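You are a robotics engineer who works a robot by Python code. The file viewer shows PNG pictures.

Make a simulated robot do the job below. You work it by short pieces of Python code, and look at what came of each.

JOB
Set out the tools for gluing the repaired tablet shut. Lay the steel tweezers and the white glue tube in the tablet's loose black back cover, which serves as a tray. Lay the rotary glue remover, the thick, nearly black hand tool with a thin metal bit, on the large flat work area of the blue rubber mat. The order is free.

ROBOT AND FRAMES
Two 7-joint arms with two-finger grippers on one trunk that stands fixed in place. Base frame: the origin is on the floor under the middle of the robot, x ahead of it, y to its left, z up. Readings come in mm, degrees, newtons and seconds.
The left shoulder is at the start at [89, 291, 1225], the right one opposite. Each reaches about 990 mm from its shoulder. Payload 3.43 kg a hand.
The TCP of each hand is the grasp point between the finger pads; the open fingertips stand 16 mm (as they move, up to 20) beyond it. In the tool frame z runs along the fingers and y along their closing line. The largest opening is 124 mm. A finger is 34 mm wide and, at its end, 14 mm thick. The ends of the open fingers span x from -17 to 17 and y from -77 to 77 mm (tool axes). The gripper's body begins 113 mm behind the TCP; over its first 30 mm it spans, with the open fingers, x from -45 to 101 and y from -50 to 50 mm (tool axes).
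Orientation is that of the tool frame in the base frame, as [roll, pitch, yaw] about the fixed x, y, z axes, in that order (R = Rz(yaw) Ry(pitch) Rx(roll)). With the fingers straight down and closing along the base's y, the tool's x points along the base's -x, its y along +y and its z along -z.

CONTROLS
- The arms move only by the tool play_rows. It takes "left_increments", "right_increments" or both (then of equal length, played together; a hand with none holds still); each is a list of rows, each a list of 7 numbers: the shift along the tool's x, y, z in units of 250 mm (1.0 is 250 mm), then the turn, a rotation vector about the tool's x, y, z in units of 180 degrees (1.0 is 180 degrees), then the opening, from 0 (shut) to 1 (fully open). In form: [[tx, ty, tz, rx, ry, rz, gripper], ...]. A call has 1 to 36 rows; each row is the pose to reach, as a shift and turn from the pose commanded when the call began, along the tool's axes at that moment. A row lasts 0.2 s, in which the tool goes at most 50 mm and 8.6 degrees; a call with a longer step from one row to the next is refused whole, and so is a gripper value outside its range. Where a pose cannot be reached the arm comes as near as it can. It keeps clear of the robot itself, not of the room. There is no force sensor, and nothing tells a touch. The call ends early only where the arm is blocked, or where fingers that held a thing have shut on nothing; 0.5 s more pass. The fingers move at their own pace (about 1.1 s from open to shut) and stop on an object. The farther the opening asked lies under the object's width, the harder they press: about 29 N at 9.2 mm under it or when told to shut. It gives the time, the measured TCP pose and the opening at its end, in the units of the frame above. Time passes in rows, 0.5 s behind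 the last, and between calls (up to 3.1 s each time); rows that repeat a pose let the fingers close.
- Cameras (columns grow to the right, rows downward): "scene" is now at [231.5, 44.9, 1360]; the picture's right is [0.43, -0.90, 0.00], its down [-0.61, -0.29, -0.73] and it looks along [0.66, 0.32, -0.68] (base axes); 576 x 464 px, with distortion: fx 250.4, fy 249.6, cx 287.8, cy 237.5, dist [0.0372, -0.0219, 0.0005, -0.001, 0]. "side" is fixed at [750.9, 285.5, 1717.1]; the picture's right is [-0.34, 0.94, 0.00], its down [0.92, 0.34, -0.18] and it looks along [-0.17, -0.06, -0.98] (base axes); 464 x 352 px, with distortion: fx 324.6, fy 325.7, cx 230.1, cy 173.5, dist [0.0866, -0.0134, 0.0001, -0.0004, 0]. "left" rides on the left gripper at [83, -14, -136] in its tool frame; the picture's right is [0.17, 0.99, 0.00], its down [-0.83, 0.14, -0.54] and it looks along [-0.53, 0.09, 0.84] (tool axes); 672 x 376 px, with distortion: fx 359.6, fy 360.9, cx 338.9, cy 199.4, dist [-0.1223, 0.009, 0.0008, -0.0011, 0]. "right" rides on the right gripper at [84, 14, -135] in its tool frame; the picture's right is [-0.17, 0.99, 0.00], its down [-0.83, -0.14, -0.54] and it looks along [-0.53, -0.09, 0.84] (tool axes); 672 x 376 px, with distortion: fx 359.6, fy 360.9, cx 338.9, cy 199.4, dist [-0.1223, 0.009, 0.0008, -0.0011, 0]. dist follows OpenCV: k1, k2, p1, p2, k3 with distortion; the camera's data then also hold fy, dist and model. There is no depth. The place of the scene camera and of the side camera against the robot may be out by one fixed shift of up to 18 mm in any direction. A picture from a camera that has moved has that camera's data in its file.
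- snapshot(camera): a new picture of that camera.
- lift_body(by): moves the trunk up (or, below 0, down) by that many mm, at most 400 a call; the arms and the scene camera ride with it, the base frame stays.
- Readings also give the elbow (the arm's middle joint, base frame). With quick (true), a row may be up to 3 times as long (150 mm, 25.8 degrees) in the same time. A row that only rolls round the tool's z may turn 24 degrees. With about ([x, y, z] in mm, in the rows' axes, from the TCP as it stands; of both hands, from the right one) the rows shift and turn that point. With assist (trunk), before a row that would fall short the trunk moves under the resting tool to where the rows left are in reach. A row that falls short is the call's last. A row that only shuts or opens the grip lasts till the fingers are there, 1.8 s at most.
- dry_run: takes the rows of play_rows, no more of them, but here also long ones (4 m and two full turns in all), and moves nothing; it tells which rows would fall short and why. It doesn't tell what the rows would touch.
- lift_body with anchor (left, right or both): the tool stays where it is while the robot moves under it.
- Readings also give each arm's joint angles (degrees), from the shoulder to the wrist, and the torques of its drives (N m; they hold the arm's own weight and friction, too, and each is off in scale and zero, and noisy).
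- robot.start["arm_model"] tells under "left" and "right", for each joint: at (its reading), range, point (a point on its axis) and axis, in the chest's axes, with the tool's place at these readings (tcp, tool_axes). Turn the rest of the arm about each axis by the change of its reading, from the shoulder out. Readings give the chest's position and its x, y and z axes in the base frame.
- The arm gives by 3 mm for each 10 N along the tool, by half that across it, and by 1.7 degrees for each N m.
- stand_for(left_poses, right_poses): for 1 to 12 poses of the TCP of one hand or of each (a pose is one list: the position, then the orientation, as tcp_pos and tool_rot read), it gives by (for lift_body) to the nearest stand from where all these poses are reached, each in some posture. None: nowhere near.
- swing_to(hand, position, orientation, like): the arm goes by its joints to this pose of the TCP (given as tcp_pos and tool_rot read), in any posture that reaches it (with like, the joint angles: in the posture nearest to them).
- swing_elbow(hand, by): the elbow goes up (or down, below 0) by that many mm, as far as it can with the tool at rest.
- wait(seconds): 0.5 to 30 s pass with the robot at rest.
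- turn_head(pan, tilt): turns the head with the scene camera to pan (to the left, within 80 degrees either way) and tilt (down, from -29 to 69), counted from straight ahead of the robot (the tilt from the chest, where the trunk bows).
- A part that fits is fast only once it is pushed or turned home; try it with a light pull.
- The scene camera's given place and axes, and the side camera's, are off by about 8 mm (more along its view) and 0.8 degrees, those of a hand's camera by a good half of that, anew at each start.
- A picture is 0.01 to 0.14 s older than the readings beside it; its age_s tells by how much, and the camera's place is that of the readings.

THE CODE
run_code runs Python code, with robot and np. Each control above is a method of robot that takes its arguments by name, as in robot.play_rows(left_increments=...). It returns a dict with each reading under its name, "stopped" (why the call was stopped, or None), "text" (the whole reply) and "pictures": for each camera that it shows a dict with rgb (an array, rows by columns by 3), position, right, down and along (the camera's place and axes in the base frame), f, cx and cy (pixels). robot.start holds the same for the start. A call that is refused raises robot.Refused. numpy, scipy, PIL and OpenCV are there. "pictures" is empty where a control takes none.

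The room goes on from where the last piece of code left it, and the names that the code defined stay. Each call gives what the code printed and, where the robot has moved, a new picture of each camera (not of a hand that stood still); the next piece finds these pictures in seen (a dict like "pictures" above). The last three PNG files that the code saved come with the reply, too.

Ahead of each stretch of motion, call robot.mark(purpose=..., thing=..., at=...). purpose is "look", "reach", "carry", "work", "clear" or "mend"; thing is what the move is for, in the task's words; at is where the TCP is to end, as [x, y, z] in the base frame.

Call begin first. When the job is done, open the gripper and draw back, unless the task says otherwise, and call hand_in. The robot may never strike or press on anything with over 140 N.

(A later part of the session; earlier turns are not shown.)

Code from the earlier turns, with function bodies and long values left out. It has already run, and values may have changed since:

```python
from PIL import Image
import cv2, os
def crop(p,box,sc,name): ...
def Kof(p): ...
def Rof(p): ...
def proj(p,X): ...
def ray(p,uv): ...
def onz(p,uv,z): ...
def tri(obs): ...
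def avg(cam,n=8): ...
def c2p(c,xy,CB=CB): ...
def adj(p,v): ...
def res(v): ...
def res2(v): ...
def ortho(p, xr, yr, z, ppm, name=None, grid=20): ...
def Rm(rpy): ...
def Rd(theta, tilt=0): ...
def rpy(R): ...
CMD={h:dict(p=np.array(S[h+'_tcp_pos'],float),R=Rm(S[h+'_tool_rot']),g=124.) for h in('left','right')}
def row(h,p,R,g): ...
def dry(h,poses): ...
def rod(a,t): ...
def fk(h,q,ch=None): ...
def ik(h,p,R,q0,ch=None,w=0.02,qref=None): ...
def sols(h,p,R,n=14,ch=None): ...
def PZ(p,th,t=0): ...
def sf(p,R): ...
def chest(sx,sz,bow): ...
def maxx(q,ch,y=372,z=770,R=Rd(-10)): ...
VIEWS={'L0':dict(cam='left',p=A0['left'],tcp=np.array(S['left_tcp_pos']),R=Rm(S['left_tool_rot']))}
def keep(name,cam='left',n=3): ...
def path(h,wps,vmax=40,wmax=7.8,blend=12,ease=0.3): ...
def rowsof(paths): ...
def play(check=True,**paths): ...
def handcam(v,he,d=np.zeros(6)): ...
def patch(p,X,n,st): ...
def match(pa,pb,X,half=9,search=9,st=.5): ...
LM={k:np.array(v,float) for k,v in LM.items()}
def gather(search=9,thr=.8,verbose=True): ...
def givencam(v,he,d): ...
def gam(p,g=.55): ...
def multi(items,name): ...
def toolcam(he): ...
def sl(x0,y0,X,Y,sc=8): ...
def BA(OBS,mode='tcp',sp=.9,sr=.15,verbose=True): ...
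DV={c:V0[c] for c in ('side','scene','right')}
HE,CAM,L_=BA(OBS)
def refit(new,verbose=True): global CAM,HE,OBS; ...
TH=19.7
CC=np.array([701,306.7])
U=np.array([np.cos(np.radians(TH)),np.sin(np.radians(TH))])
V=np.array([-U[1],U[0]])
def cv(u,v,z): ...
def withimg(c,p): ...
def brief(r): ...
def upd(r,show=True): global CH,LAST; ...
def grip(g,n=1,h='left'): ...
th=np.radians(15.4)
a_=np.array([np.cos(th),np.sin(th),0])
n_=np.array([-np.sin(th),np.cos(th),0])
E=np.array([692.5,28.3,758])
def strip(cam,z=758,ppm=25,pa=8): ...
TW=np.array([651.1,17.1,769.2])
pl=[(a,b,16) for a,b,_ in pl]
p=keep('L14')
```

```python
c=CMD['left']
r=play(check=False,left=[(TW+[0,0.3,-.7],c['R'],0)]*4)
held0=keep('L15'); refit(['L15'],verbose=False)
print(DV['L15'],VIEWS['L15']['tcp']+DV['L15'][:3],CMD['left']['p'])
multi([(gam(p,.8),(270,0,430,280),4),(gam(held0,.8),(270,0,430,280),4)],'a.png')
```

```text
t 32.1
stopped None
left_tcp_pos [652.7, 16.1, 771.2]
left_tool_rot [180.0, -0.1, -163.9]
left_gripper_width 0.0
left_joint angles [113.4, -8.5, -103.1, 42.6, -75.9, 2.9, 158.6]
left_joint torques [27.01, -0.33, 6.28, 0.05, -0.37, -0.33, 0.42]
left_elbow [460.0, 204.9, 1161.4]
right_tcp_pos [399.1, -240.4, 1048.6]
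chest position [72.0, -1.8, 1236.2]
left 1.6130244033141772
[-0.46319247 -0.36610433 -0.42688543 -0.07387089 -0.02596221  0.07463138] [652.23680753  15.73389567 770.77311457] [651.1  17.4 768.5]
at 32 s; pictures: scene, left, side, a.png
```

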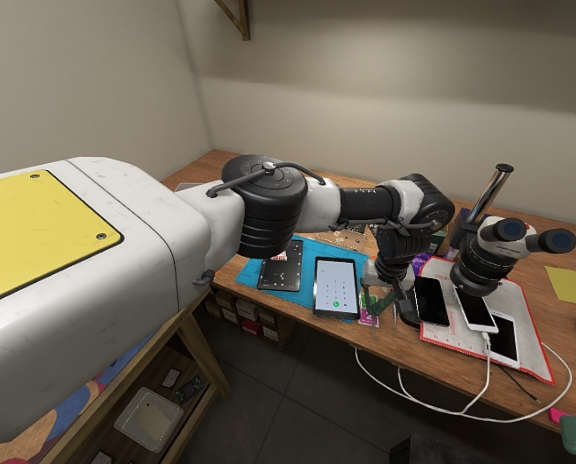

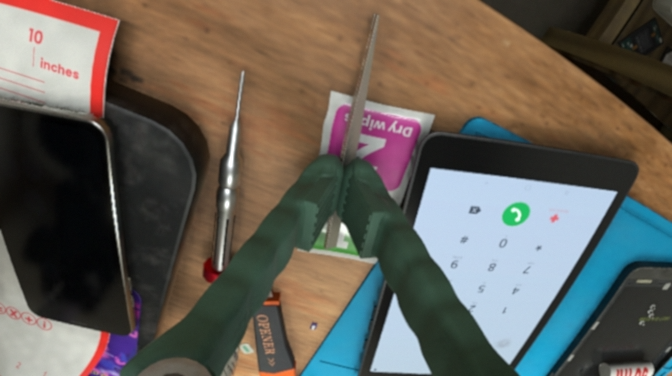

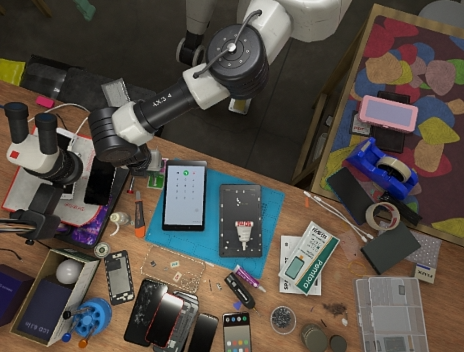

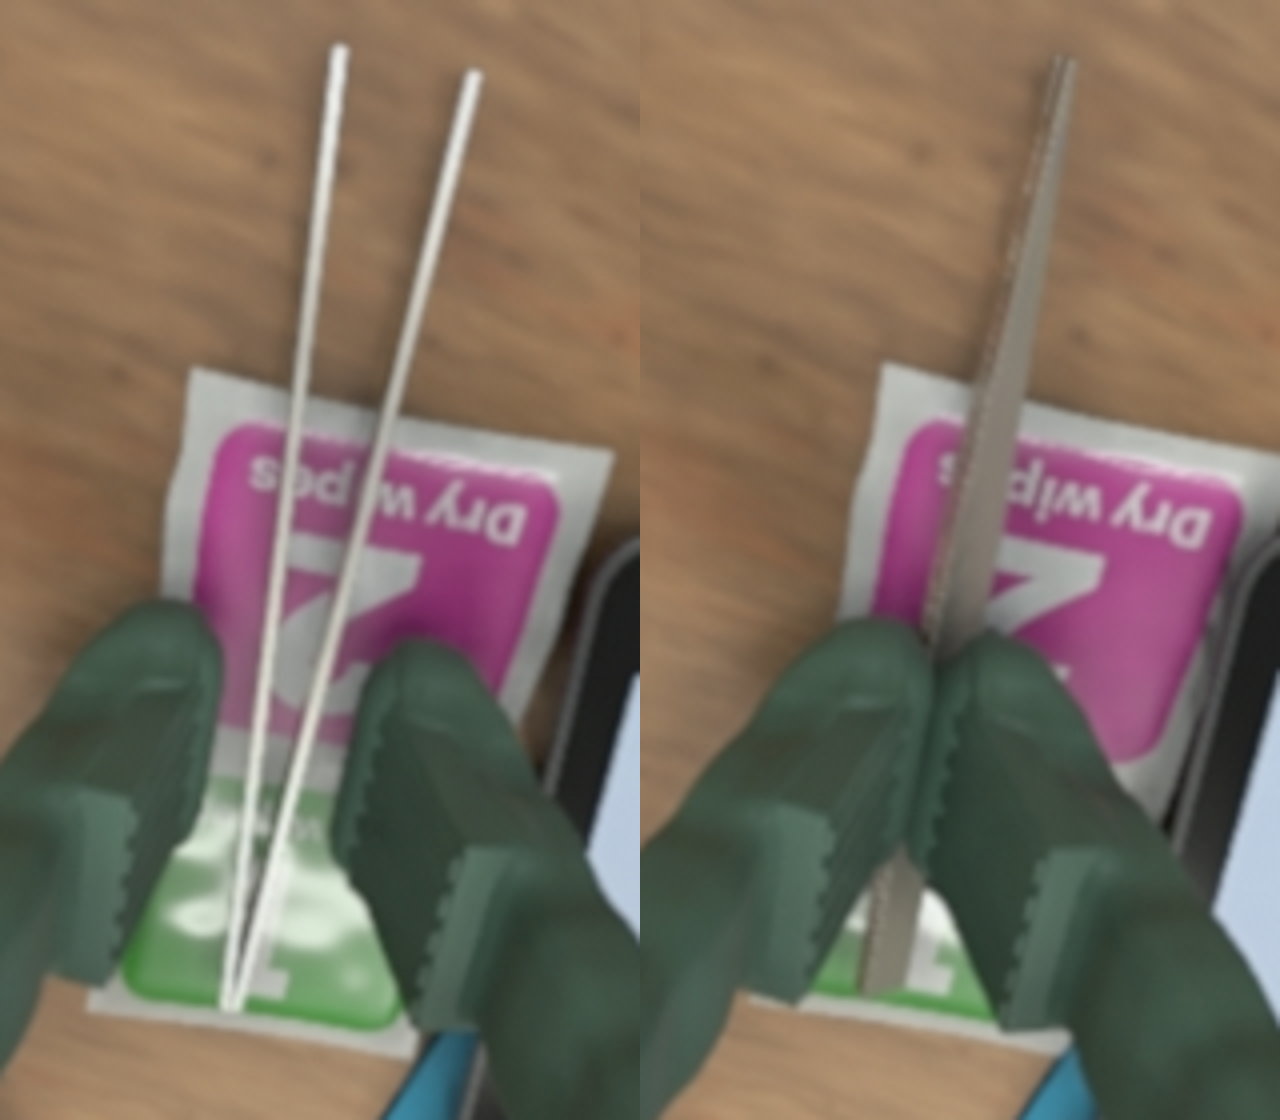

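```python
robot.mark(purpose='mend',thing='steel tweezers',at=[651,17,782])
c=CMD['left']
r=play(left=path('left',[(TW+[0,0.3,12],c['R'],0)],vmax=5))
p=keep('L16')
for k in [k for k in LM if k[:2]=='sa' or k[:3]=='t_s' and k!='t_stick']: LM.pop(k)
refit(['L16'],verbose=False)
print(DV['L16'],VIEWS['L16']['tcp']+DV['L16'][:3],CMD['left']['p'])
multi([(gam(held0,.8),(270,0,430,280),4),(gam(p,.8),(270,0,430,280),4)],'a.png')
```

```text
t 33.2
stopped None
left_tcp_pos [652.0, 16.8, 782.4]
left_tool_rot [179.9, -0.1, -163.9]
left_gripper_width 0.0
left_joint angles [114.2, -7.8, -102.2, 44.3, -77.0, 2.5, 159.3]
left_joint torques [29.12, -0.47, 7.74, 0.53, -0.13, -0.26, 0.42]
left_elbow [460.2, 208.5, 1170.5]
right_tcp_pos [399.4, -240.2, 1048.6]
chest position [72.3, -1.6, 1236.2]
left 1.668431648380905
[-0.18435525  0.06846911 -1.43105553  0.00659705 -0.00472685  0.04357363] [651.81564475  16.86846911 780.96894447] [651.1  17.4 781.2]
at 33 s; pictures: scene, left, side, a.png
```

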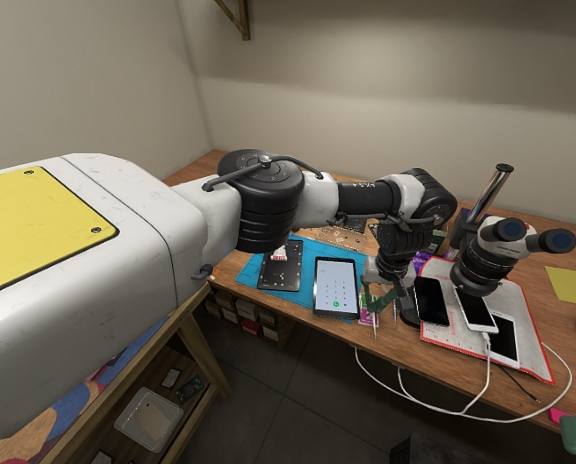

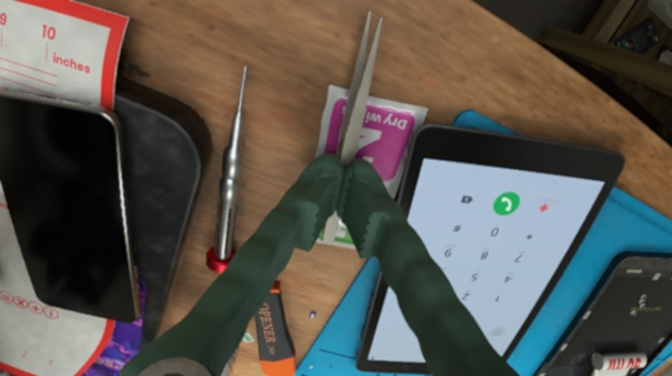

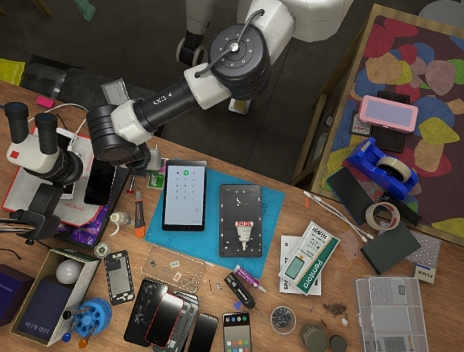

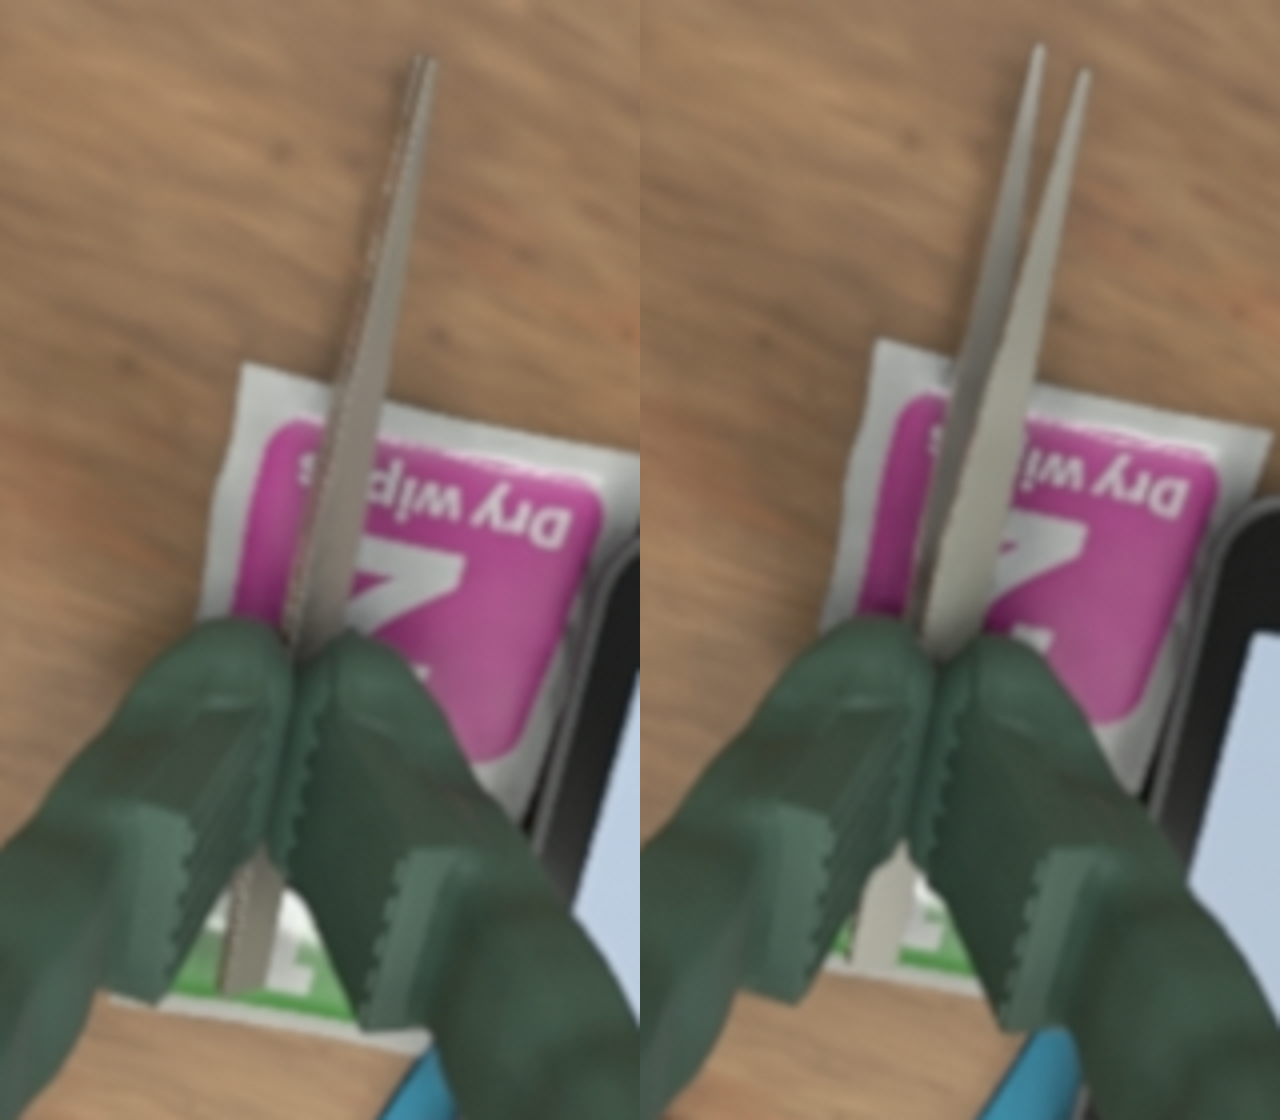

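```python
Image.fromarray(np.hstack([strip(CAM['L16'],753.5),strip(CAM['L16'],761)])).save('b.png')
TW2=E-66*a_-0.0*n_; TW2[2]=788; print(TW2)
robot.mark(purpose='mend',thing='steel tweezers',at=[float(TW2[0]),float(TW2[1]),771.])
pl=path('left',[(TW2+[-.5,.8,0],c['R'],18)],vmax=12); pl=[(a,b,18) for a,b,_ in pl]
r=play(left=pl)
p=keep('L17'); refit(['L17'],verbose=False)
print(DV['L17'],VIEWS['L17']['tcp']+DV['L17'][:3],CMD['left']['p'])
multi([(gam(p,.8),(270,0,430,300),4)],'a.png')
Image.fromarray(np.hstack([strip(CAM['L17'],753.5),strip(CAM['L17'],761)])).save('b.png')
sc=avg('scene',3); multi([(gam(sc,.8),(345,270,415,350),12)],'c.png')
```

```text
[628.86970332  10.77329625 788.        ]
t 34.3
stopped None
left_tcp_pos [628.2, 12.5, 787.5]
left_tool_rot [179.9, 0.0, -163.9]
left_gripper_width 18.1
left_joint angles [114.2, -5.0, -99.4, 53.5, -78.6, -1.1, 165.1]
left_joint torques [29.03, -1.32, 8.01, 0.66, -0.17, -0.16, 0.37]
left_elbow [465.8, 223.7, 1168.0]
right_tcp_pos [399.3, -240.2, 1048.6]
chest position [72.3, -1.7, 1236.2]
left 1.8395157542237757
[ 0.71192134 -1.15741449  0.5135909  -0.0453398   0.02596164  0.02972899] [628.91192134  11.34258551 788.0135909 ] [628.36970332  11.57329625 788.        ]
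scene 0.5362949821084002
at 34 s; pictures: scene, left, side, a.png, b.png, c.png
```

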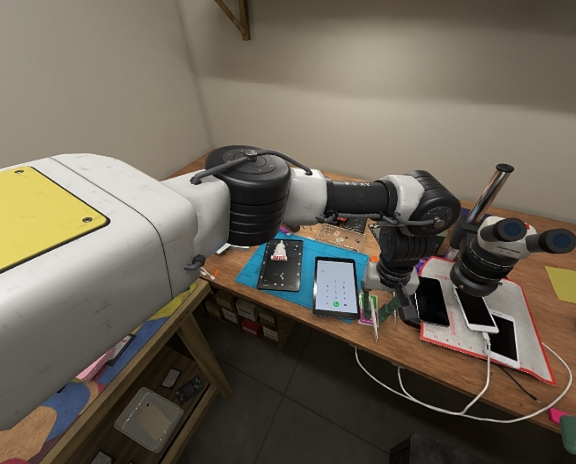

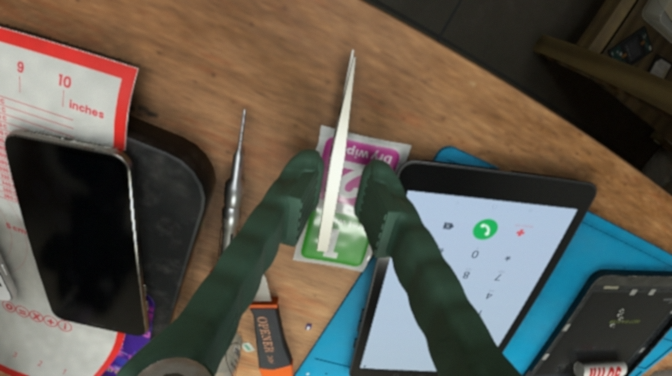

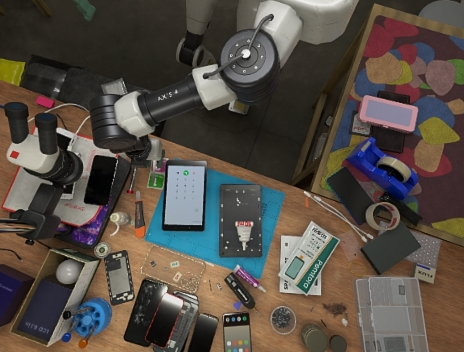

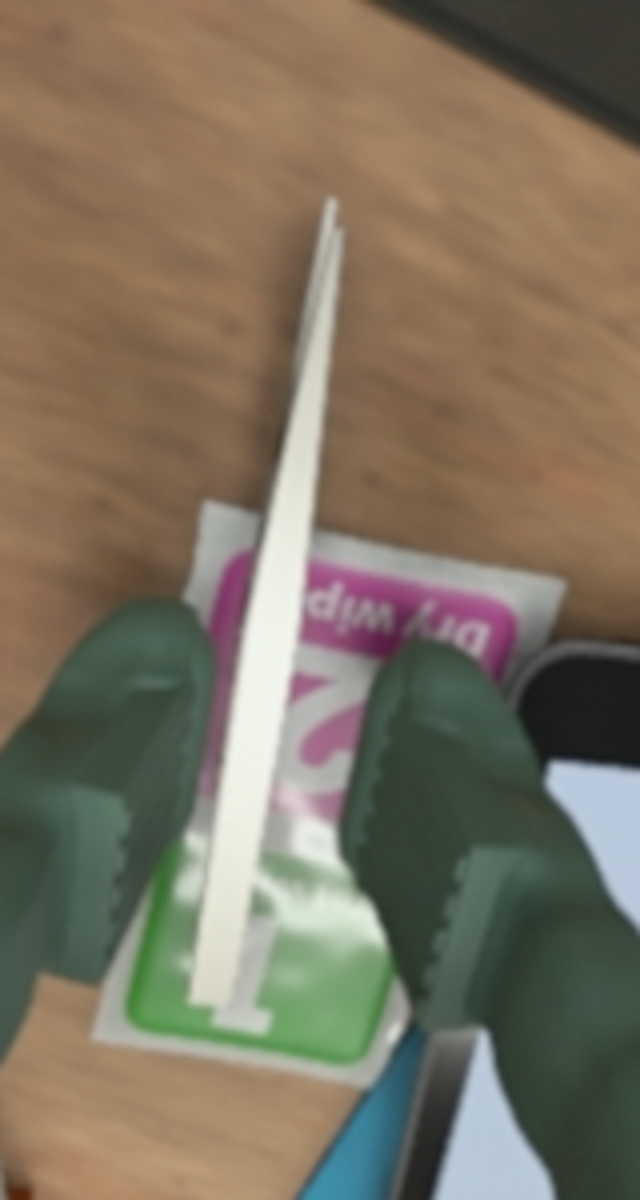

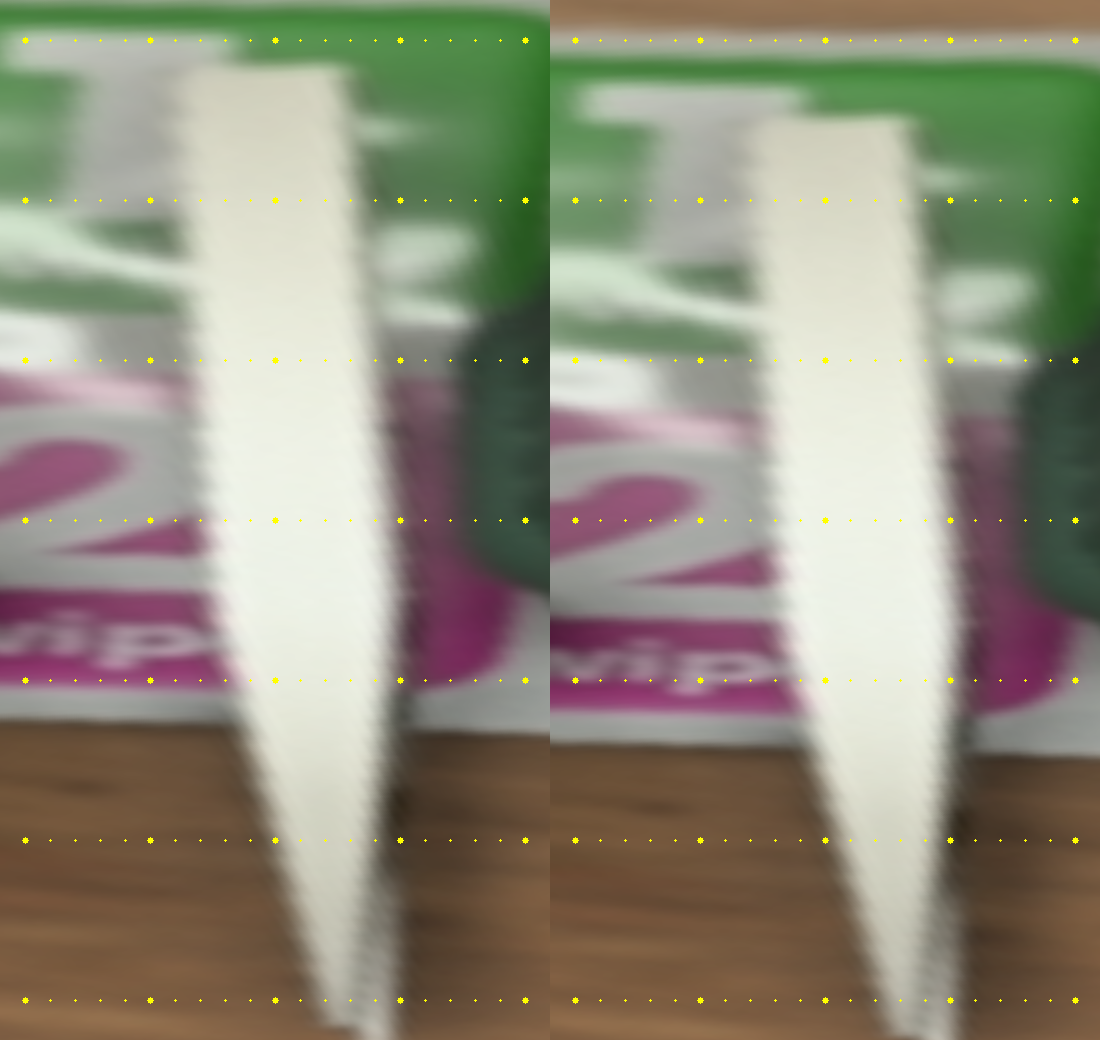

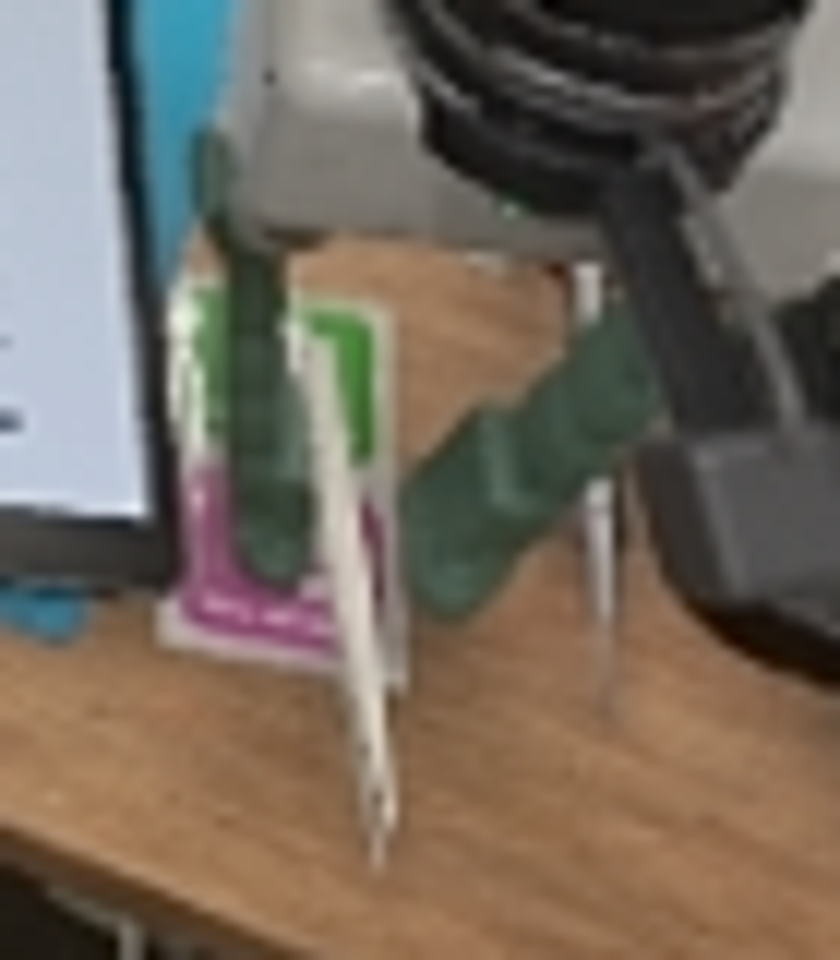

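```python
TW=np.array([625.6,8.8,771.0])
pl=path('left',[(TW+[0,0,11],Rd(17),14),(TW,Rd(17),14)],vmax=8,blend=2); pl=[(a,b,14) for a,b,_ in pl]
r=play(left=pl)
p=keep('L18'); refit(['L18'],verbose=False)
print(DV['L18'],VIEWS['L18']['tcp']+DV['L18'][:3],CMD['left']['p'])
def toolstrip(p,z,xr=(-75,65),yr=(-16,16),px=7,py=22):
    tc=toolcam(HE); xs=np.arange(xr[0],xr[1],1/px); ys=np.arange(yr[1],yr[0],-1/py)
    X,Y=np.meshgrid(xs,ys,indexing='ij'); uv=proj(tc,np.stack([X.ravel(),Y.ravel(),np.full(X.size,z)],1)).astype(np.float32)
    im=cv2.remap(gam(p,.8),uv[:,0].reshape(X.shape),uv[:,1].reshape(X.shape),cv2.INTER_CUBIC).copy()
    for x0 in range(-70,70,10):
        for y0 in range(yr[0],yr[1]+1): cv2.circle(im,(int((yr[1]-y0)*py),int((x0-xr[0])*px)),3 if y0%5==0 else 1,(255,0,0) if y0==0 or x0==0 else (255,255,0),-1)
    return im
Image.fromarray(toolstrip(p,10)).save('a.png')
```

```text
t 35.5
stopped None
left_tcp_pos [625.6, 8.9, 771.7]
left_tool_rot [179.7, 0.0, -162.9]
left_gripper_width 14.0
left_joint angles [112.6, -5.5, -99.8, 52.4, -77.5, -2.1, 165.6]
left_joint torques [28.18, -1.78, 7.47, 0.65, 0.0, -0.29, 0.37]
left_elbow [462.2, 220.2, 1158.7]
right_tcp_pos [399.3, -240.3, 1048.6]
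chest position [72.2, -1.7, 1236.2]
left 6.4631046230924865
[-0.02490595  0.03008926 -0.12453907 -0.15978227  0.00864607  0.05114921] [625.57509405   8.93008926 771.57546093] [625.6   8.8 771. ]
at 35 s; pictures: scene, left, side, a.png
```

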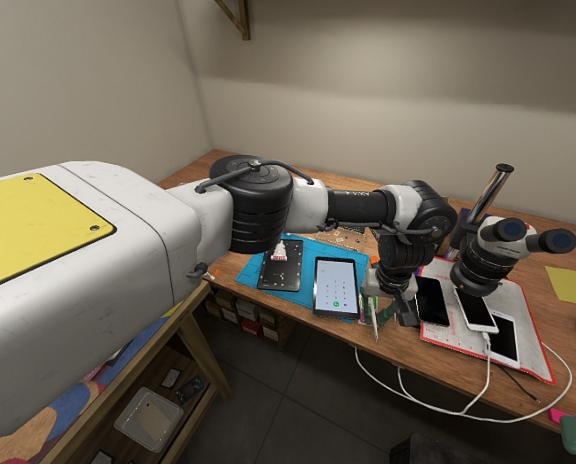

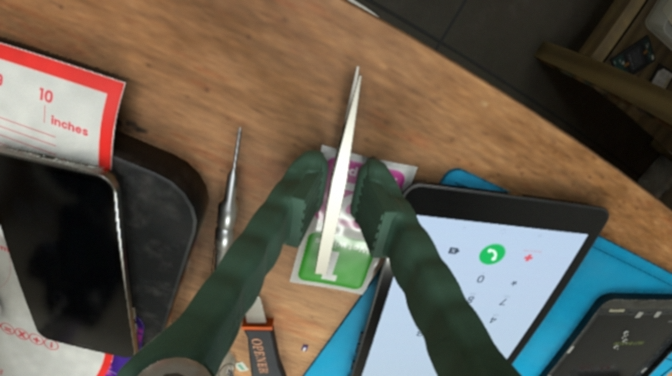

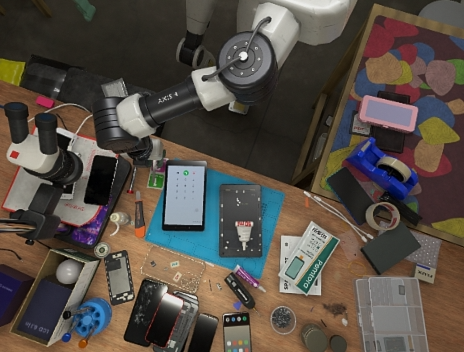

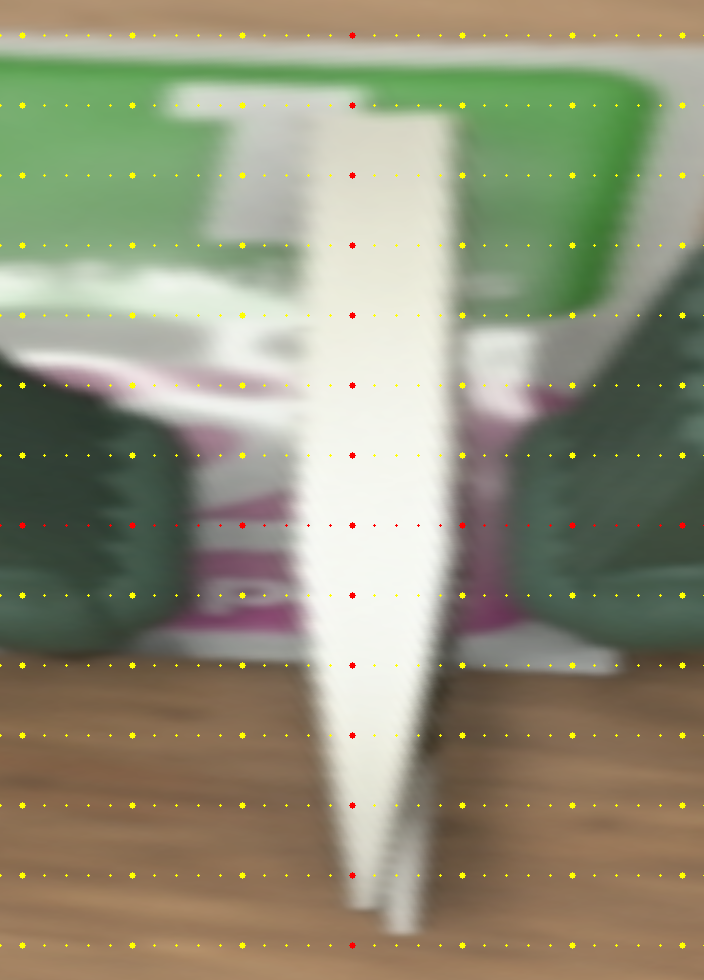

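```python
c=CMD['left']; t_=c['p']+c['R']@np.array([0,-1.0,1.2])
r=play(check=False,left=[(t_,c['R'],14)]*2+[(t_,c['R'],0)]*3)
held0=keep('L19'); refit(['L19'],verbose=False)
print(DV['L19'],VIEWS['L19']['tcp']+DV['L19'][:3],CMD['left']['p'])
Image.fromarray(toolstrip(held0,10)).save('a.png')
multi([(gam(p,.8),(270,40,430,310),4),(gam(held0,.8),(270,40,430,310),4)],'b.png')
```

```text
t 37.0
stopped None
left_tcp_pos [626.6, 6.7, 770.5]
left_tool_rot [179.7, -0.1, -162.9]
left_gripper_width 6.6
left_joint angles [112.5, -6.0, -99.9, 51.4, -77.4, -1.8, 165.1]
left_joint torques [28.27, -0.55, 8.13, 1.38, -0.02, -0.22, 0.38]
left_elbow [463.9, 217.8, 1157.2]
right_tcp_pos [399.3, -240.3, 1048.6]
chest position [72.3, -1.7, 1236.2]
left 2.5427332273571364
[ 0.32329355  0.39187909 -0.39092894 -0.15866297 -0.02111495  0.04966693] [626.92329355   7.09187909 770.10907106] [625.8923717    7.84369524 769.8       ]
at 37 s; pictures: scene, left, side, a.png, b.png
```

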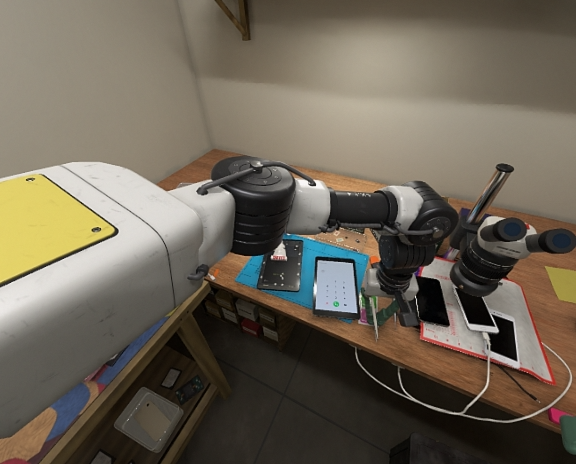

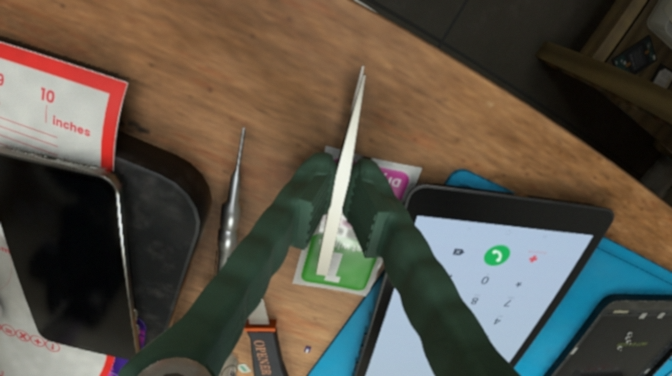

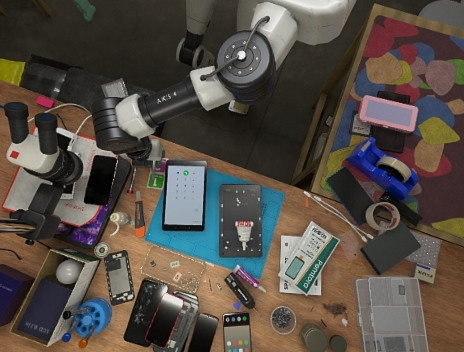

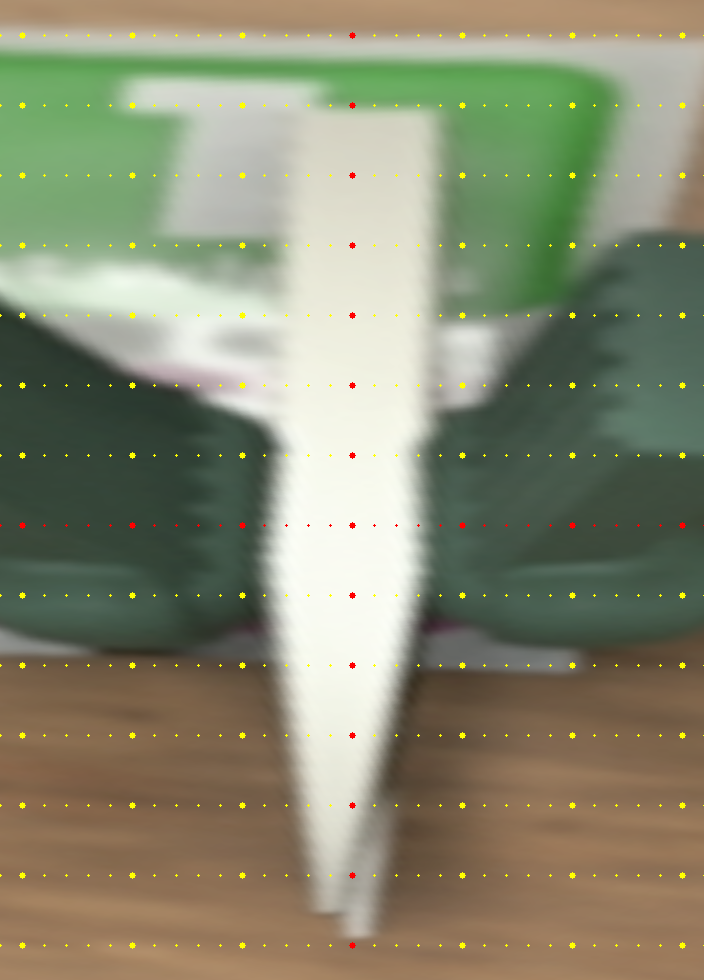

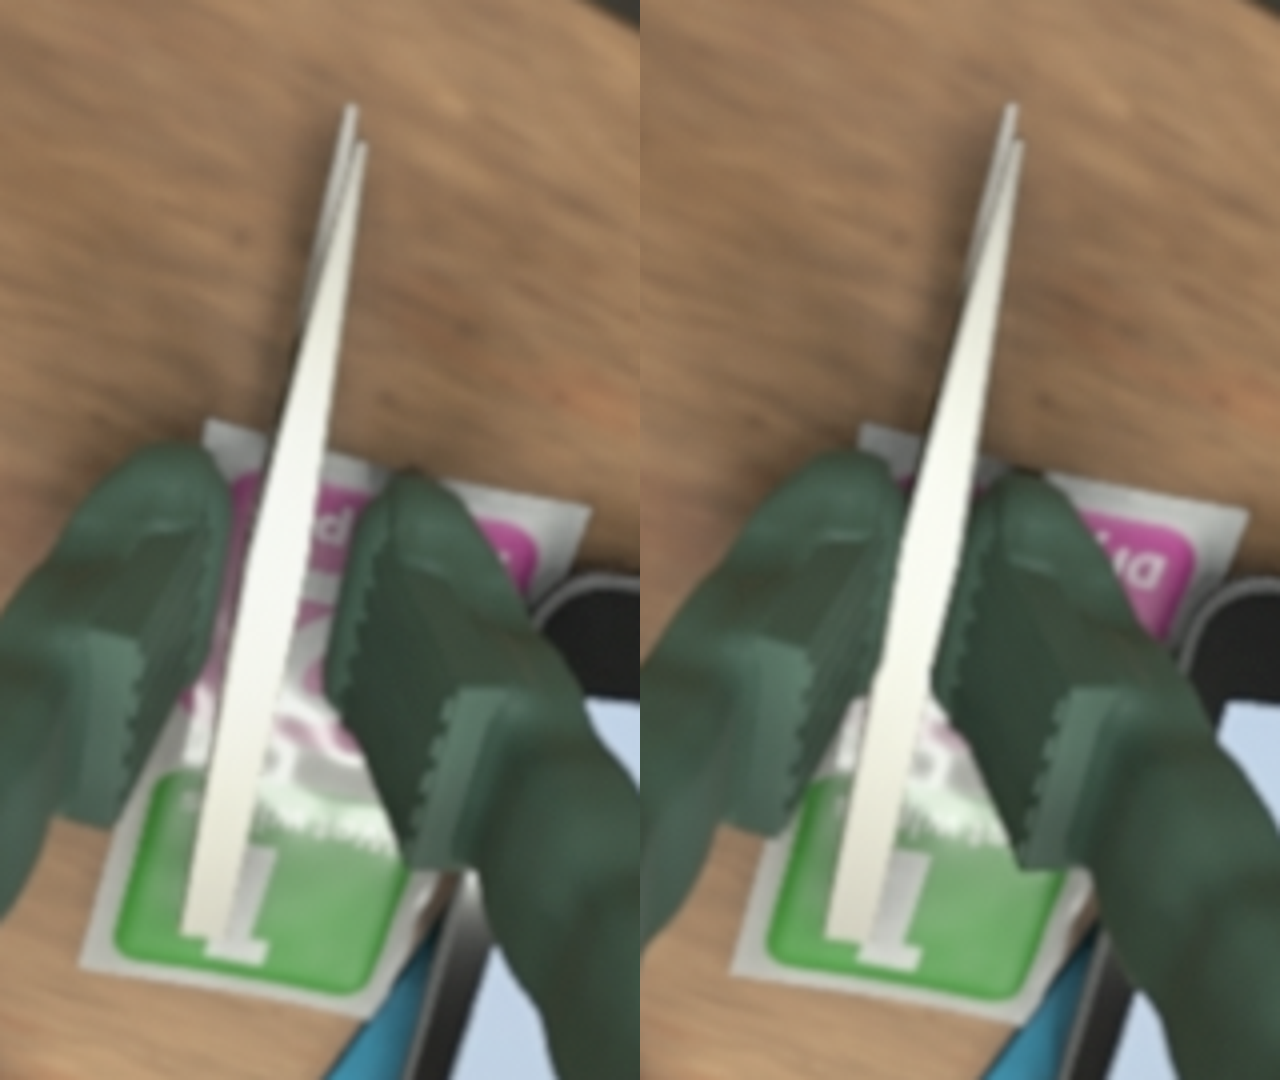

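```python
T2=cv(-17,-31,772.2); print(T2)
robot.mark(purpose='carry',thing='steel tweezers',at=[float(x) for x in T2])
c=CMD['left']
r=play(left=path('left',[(c['p']+[0,1,26],c['R'],0)],vmax=11))
p=keep('L20')
multi([(gam(held0,.8),(270,40,430,310),4),(gam(p,.8),(270,40,430,310),4)],'b.png')
```

```text
[695.44495375 271.78379372 772.2       ]
t 38.1
stopped None
left_tcp_pos [626.5, 8.8, 795.4]
left_tool_rot [179.8, -0.1, -162.9]
left_gripper_width 6.6
left_joint angles [114.4, -4.8, -97.9, 54.5, -79.9, -1.9, 166.7]
left_joint torques [28.37, -1.28, 8.34, 0.75, -0.14, -0.09, 0.39]
left_elbow [463.3, 226.4, 1170.2]
right_tcp_pos [399.3, -240.2, 1048.6]
chest position [72.3, -1.7, 1236.2]
left 2.2142007582885537
at 38 s; pictures: scene, left, side, b.png
```

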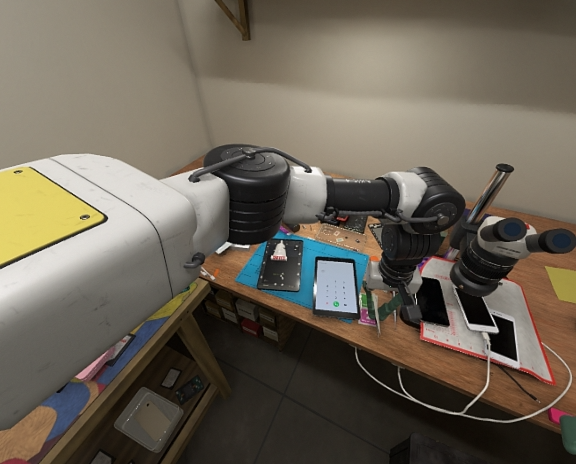

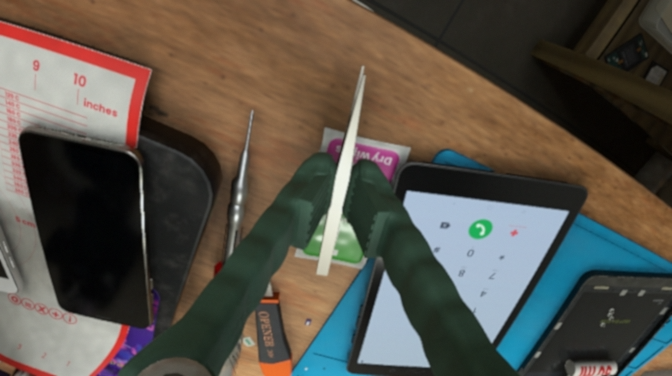

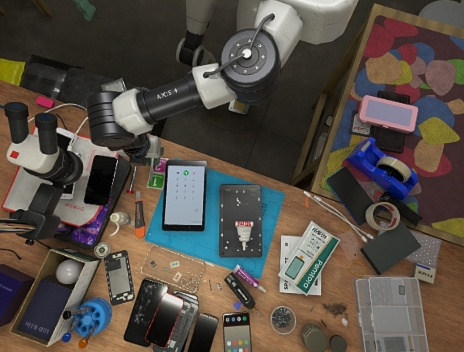

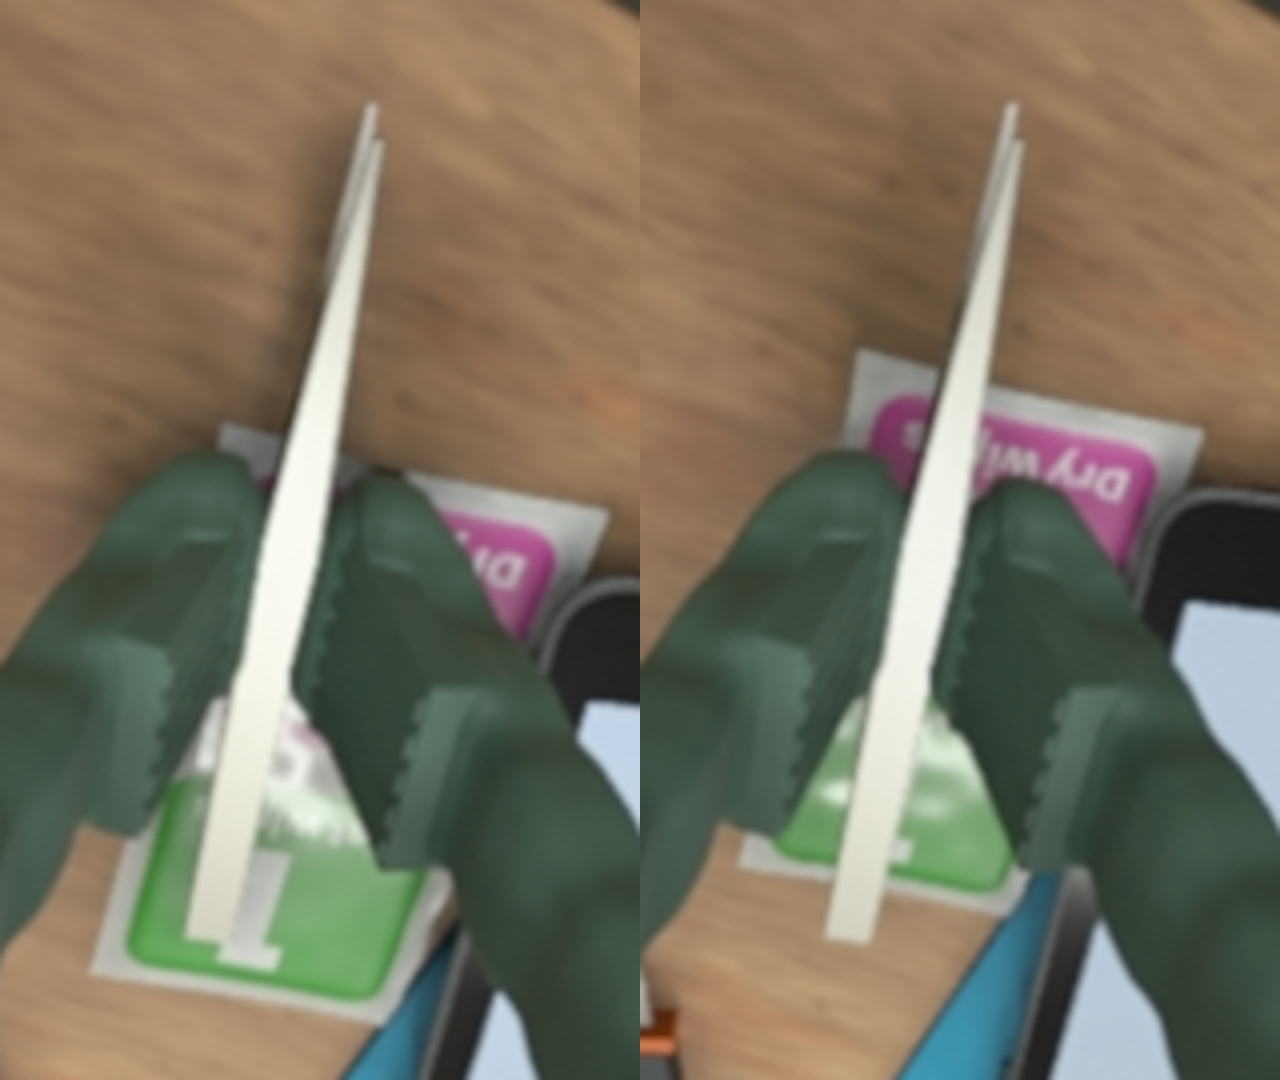

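```python
T2=cv(-20,-31,772.2)
robot.mark(purpose='carry',thing='steel tweezers',at=[float(x) for x in T2])
c=CMD['left']['p']
r=play(left=path('left',[(c+[12,48,9],Rd(17.5),0),(T2+[0,0,28],Rd(TH),0),(T2,Rd(TH),0)],vmax=30,blend=8,ease=.33))
p=keep('L21'); refit(['L21'],verbose=False)
print(DV['L21'],VIEWS['L21']['tcp']+DV['L21'][:3],CMD['left']['p'],LM['d3'],LM['tabL'])
multi([(gam(held0,.8),(270,40,430,310),4),(gam(p,.8),(270,40,430,310),4)],'b.png')
```

```text
t 41.6
stopped None
left_tcp_pos [692.8, 270.6, 772.4]
left_tool_rot [-180.0, 0.3, -160.2]
left_gripper_width 6.6
left_joint angles [117.9, 20.2, -110.0, 58.6, -69.4, 7.4, 150.3]
left_joint torques [29.66, 0.38, 8.21, -1.21, -0.08, -0.1, 0.3]
left_elbow [459.7, 394.6, 1187.6]
right_tcp_pos [399.3, -240.3, 1048.6]
chest position [72.2, -1.7, 1236.6]
left 2.735505273493654
[-0.61936087 -0.7465564   0.58354798 -0.00158243 -0.16767107  0.00818865] [692.18063913 269.8534436  772.98354798] [692.62054211 270.77250794 772.2       ] [672.12317879 251.16136501 754.47337802] [625.44732194 267.21727137 754.43228306]
at 42 s; pictures: scene, left, side, b.png
```

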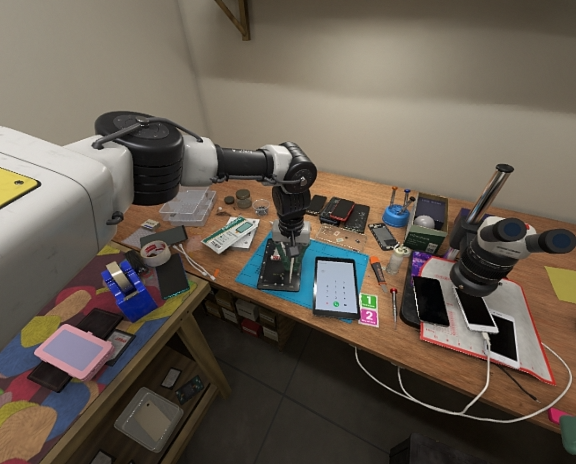

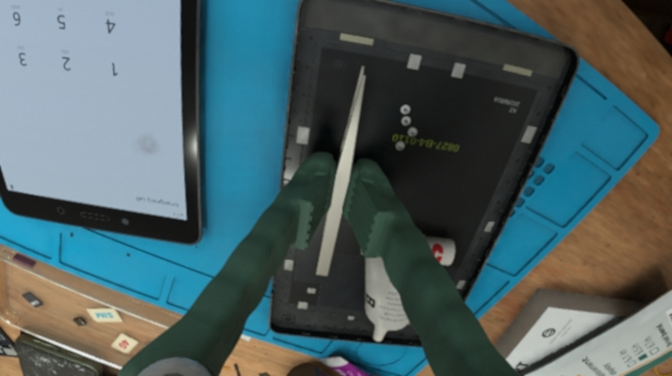

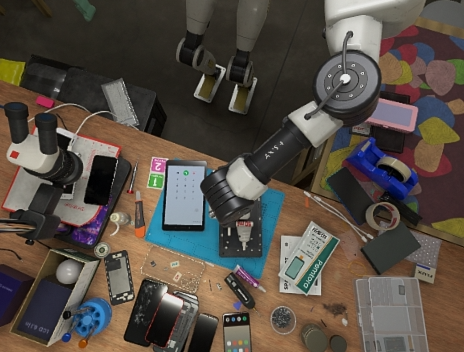

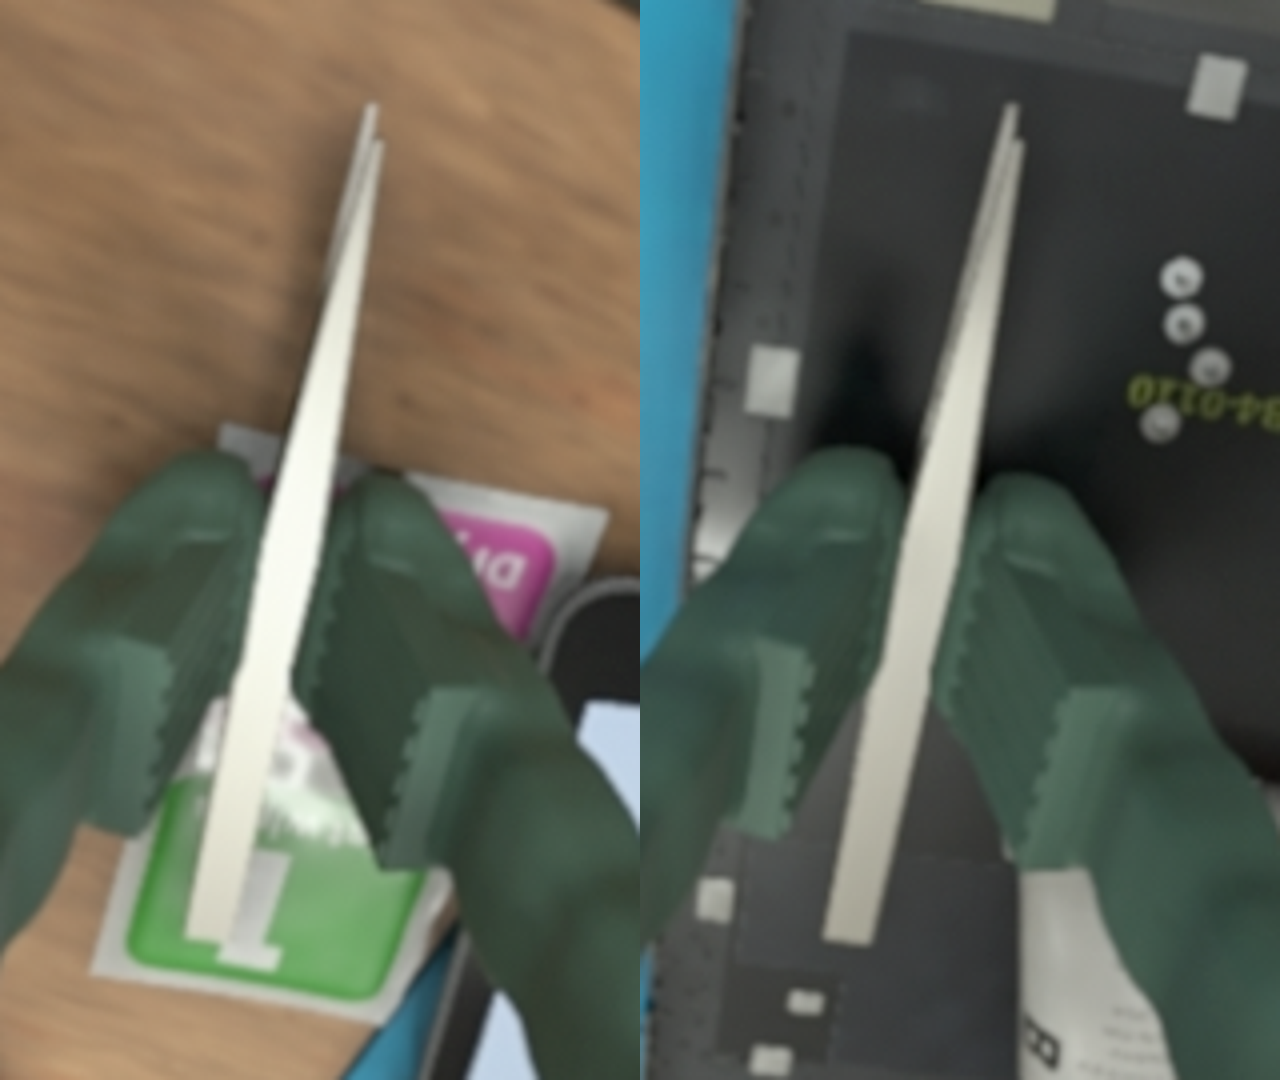

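```python
robot.mark(purpose='clear',thing='steel tweezers',at=[float(x) for x in T2+[0,0,50]])
r=grip(15)
for k in ('L4','L0','L1','side','right','L2'): print(k,CAM[k]['position'].round())
ims=[ortho(CAM[k],(810,960),(300,460),767,4,grid=10) for k in ('L4','L0','side','right')]
Image.fromarray(np.vstack([np.hstack(ims[:2]),np.hstack(ims[2:])])).save('a.png')
def uvmap(cam,z,ur=(-110,120),vr=(-125,-45),ppm=5):
    us=np.arange(ur[1],ur[0],-1/ppm); vs=np.arange(vr[1],vr[0],-1/ppm); A,B=np.meshgrid(us,vs,indexing='ij')
    X=np.concatenate([CC+A[...,None]*U+B[...,None]*V,np.full(A.shape+(1,),z)],2)
    uv=proj(cam,X.reshape(-1,3)).astype(np.float32)
    im=cv2.remap(gam(cam,.7),uv[:,0].reshape(A.shape),uv[:,1].reshape(A.shape),cv2.INTER_CUBIC).copy()
    for u0 in range(-200,200,20):
        cv2.putText(im,str(u0),(2,int((ur[1]-u0)*ppm)),0,.4,(255,255,0))
        for v0 in range(-200,200,10): cv2.circle(im,(int((vr[1]-v0)*ppm),int((ur[1]-u0)*ppm)),2,(255,255,0),-1)
    for v0 in range(-200,200,10): cv2.putText(im,str(v0),(int((vr[1]-v0)*ppm)-14,24),0,.4,(255,255,0))
    return im
Image.fromarray(np.hstack([uvmap(CAM[k],759.7) for k in ('L21','L11','L12')])).save('b.png')
```

```text
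t 42.3
stopped None
left_tcp_pos [693.1, 270.9, 772.3]
left_tool_rot [-179.9, -0.1, -160.2]
left_gripper_width 15.0
left_joint angles [117.8, 19.9, -110.1, 57.6, -69.6, 8.3, 149.7]
left_joint torques [29.77, 0.4, 8.52, -0.59, -0.01, -0.28, 0.47]
left_elbow [458.8, 393.2, 1189.5]
right_tcp_pos [399.3, -240.2, 1048.6]
chest position [72.2, -1.7, 1236.6]
L4 [650. 295. 938.]
L0 [ 469.  433. 1154.]
L1 [ 466.  523. 1030.]
side [ 755.  294. 1709.]
right [ 423.  -44. 1181.]
L2 [562. 472. 976.]
at 42 s; pictures: scene, left, side, a.png, b.png
```

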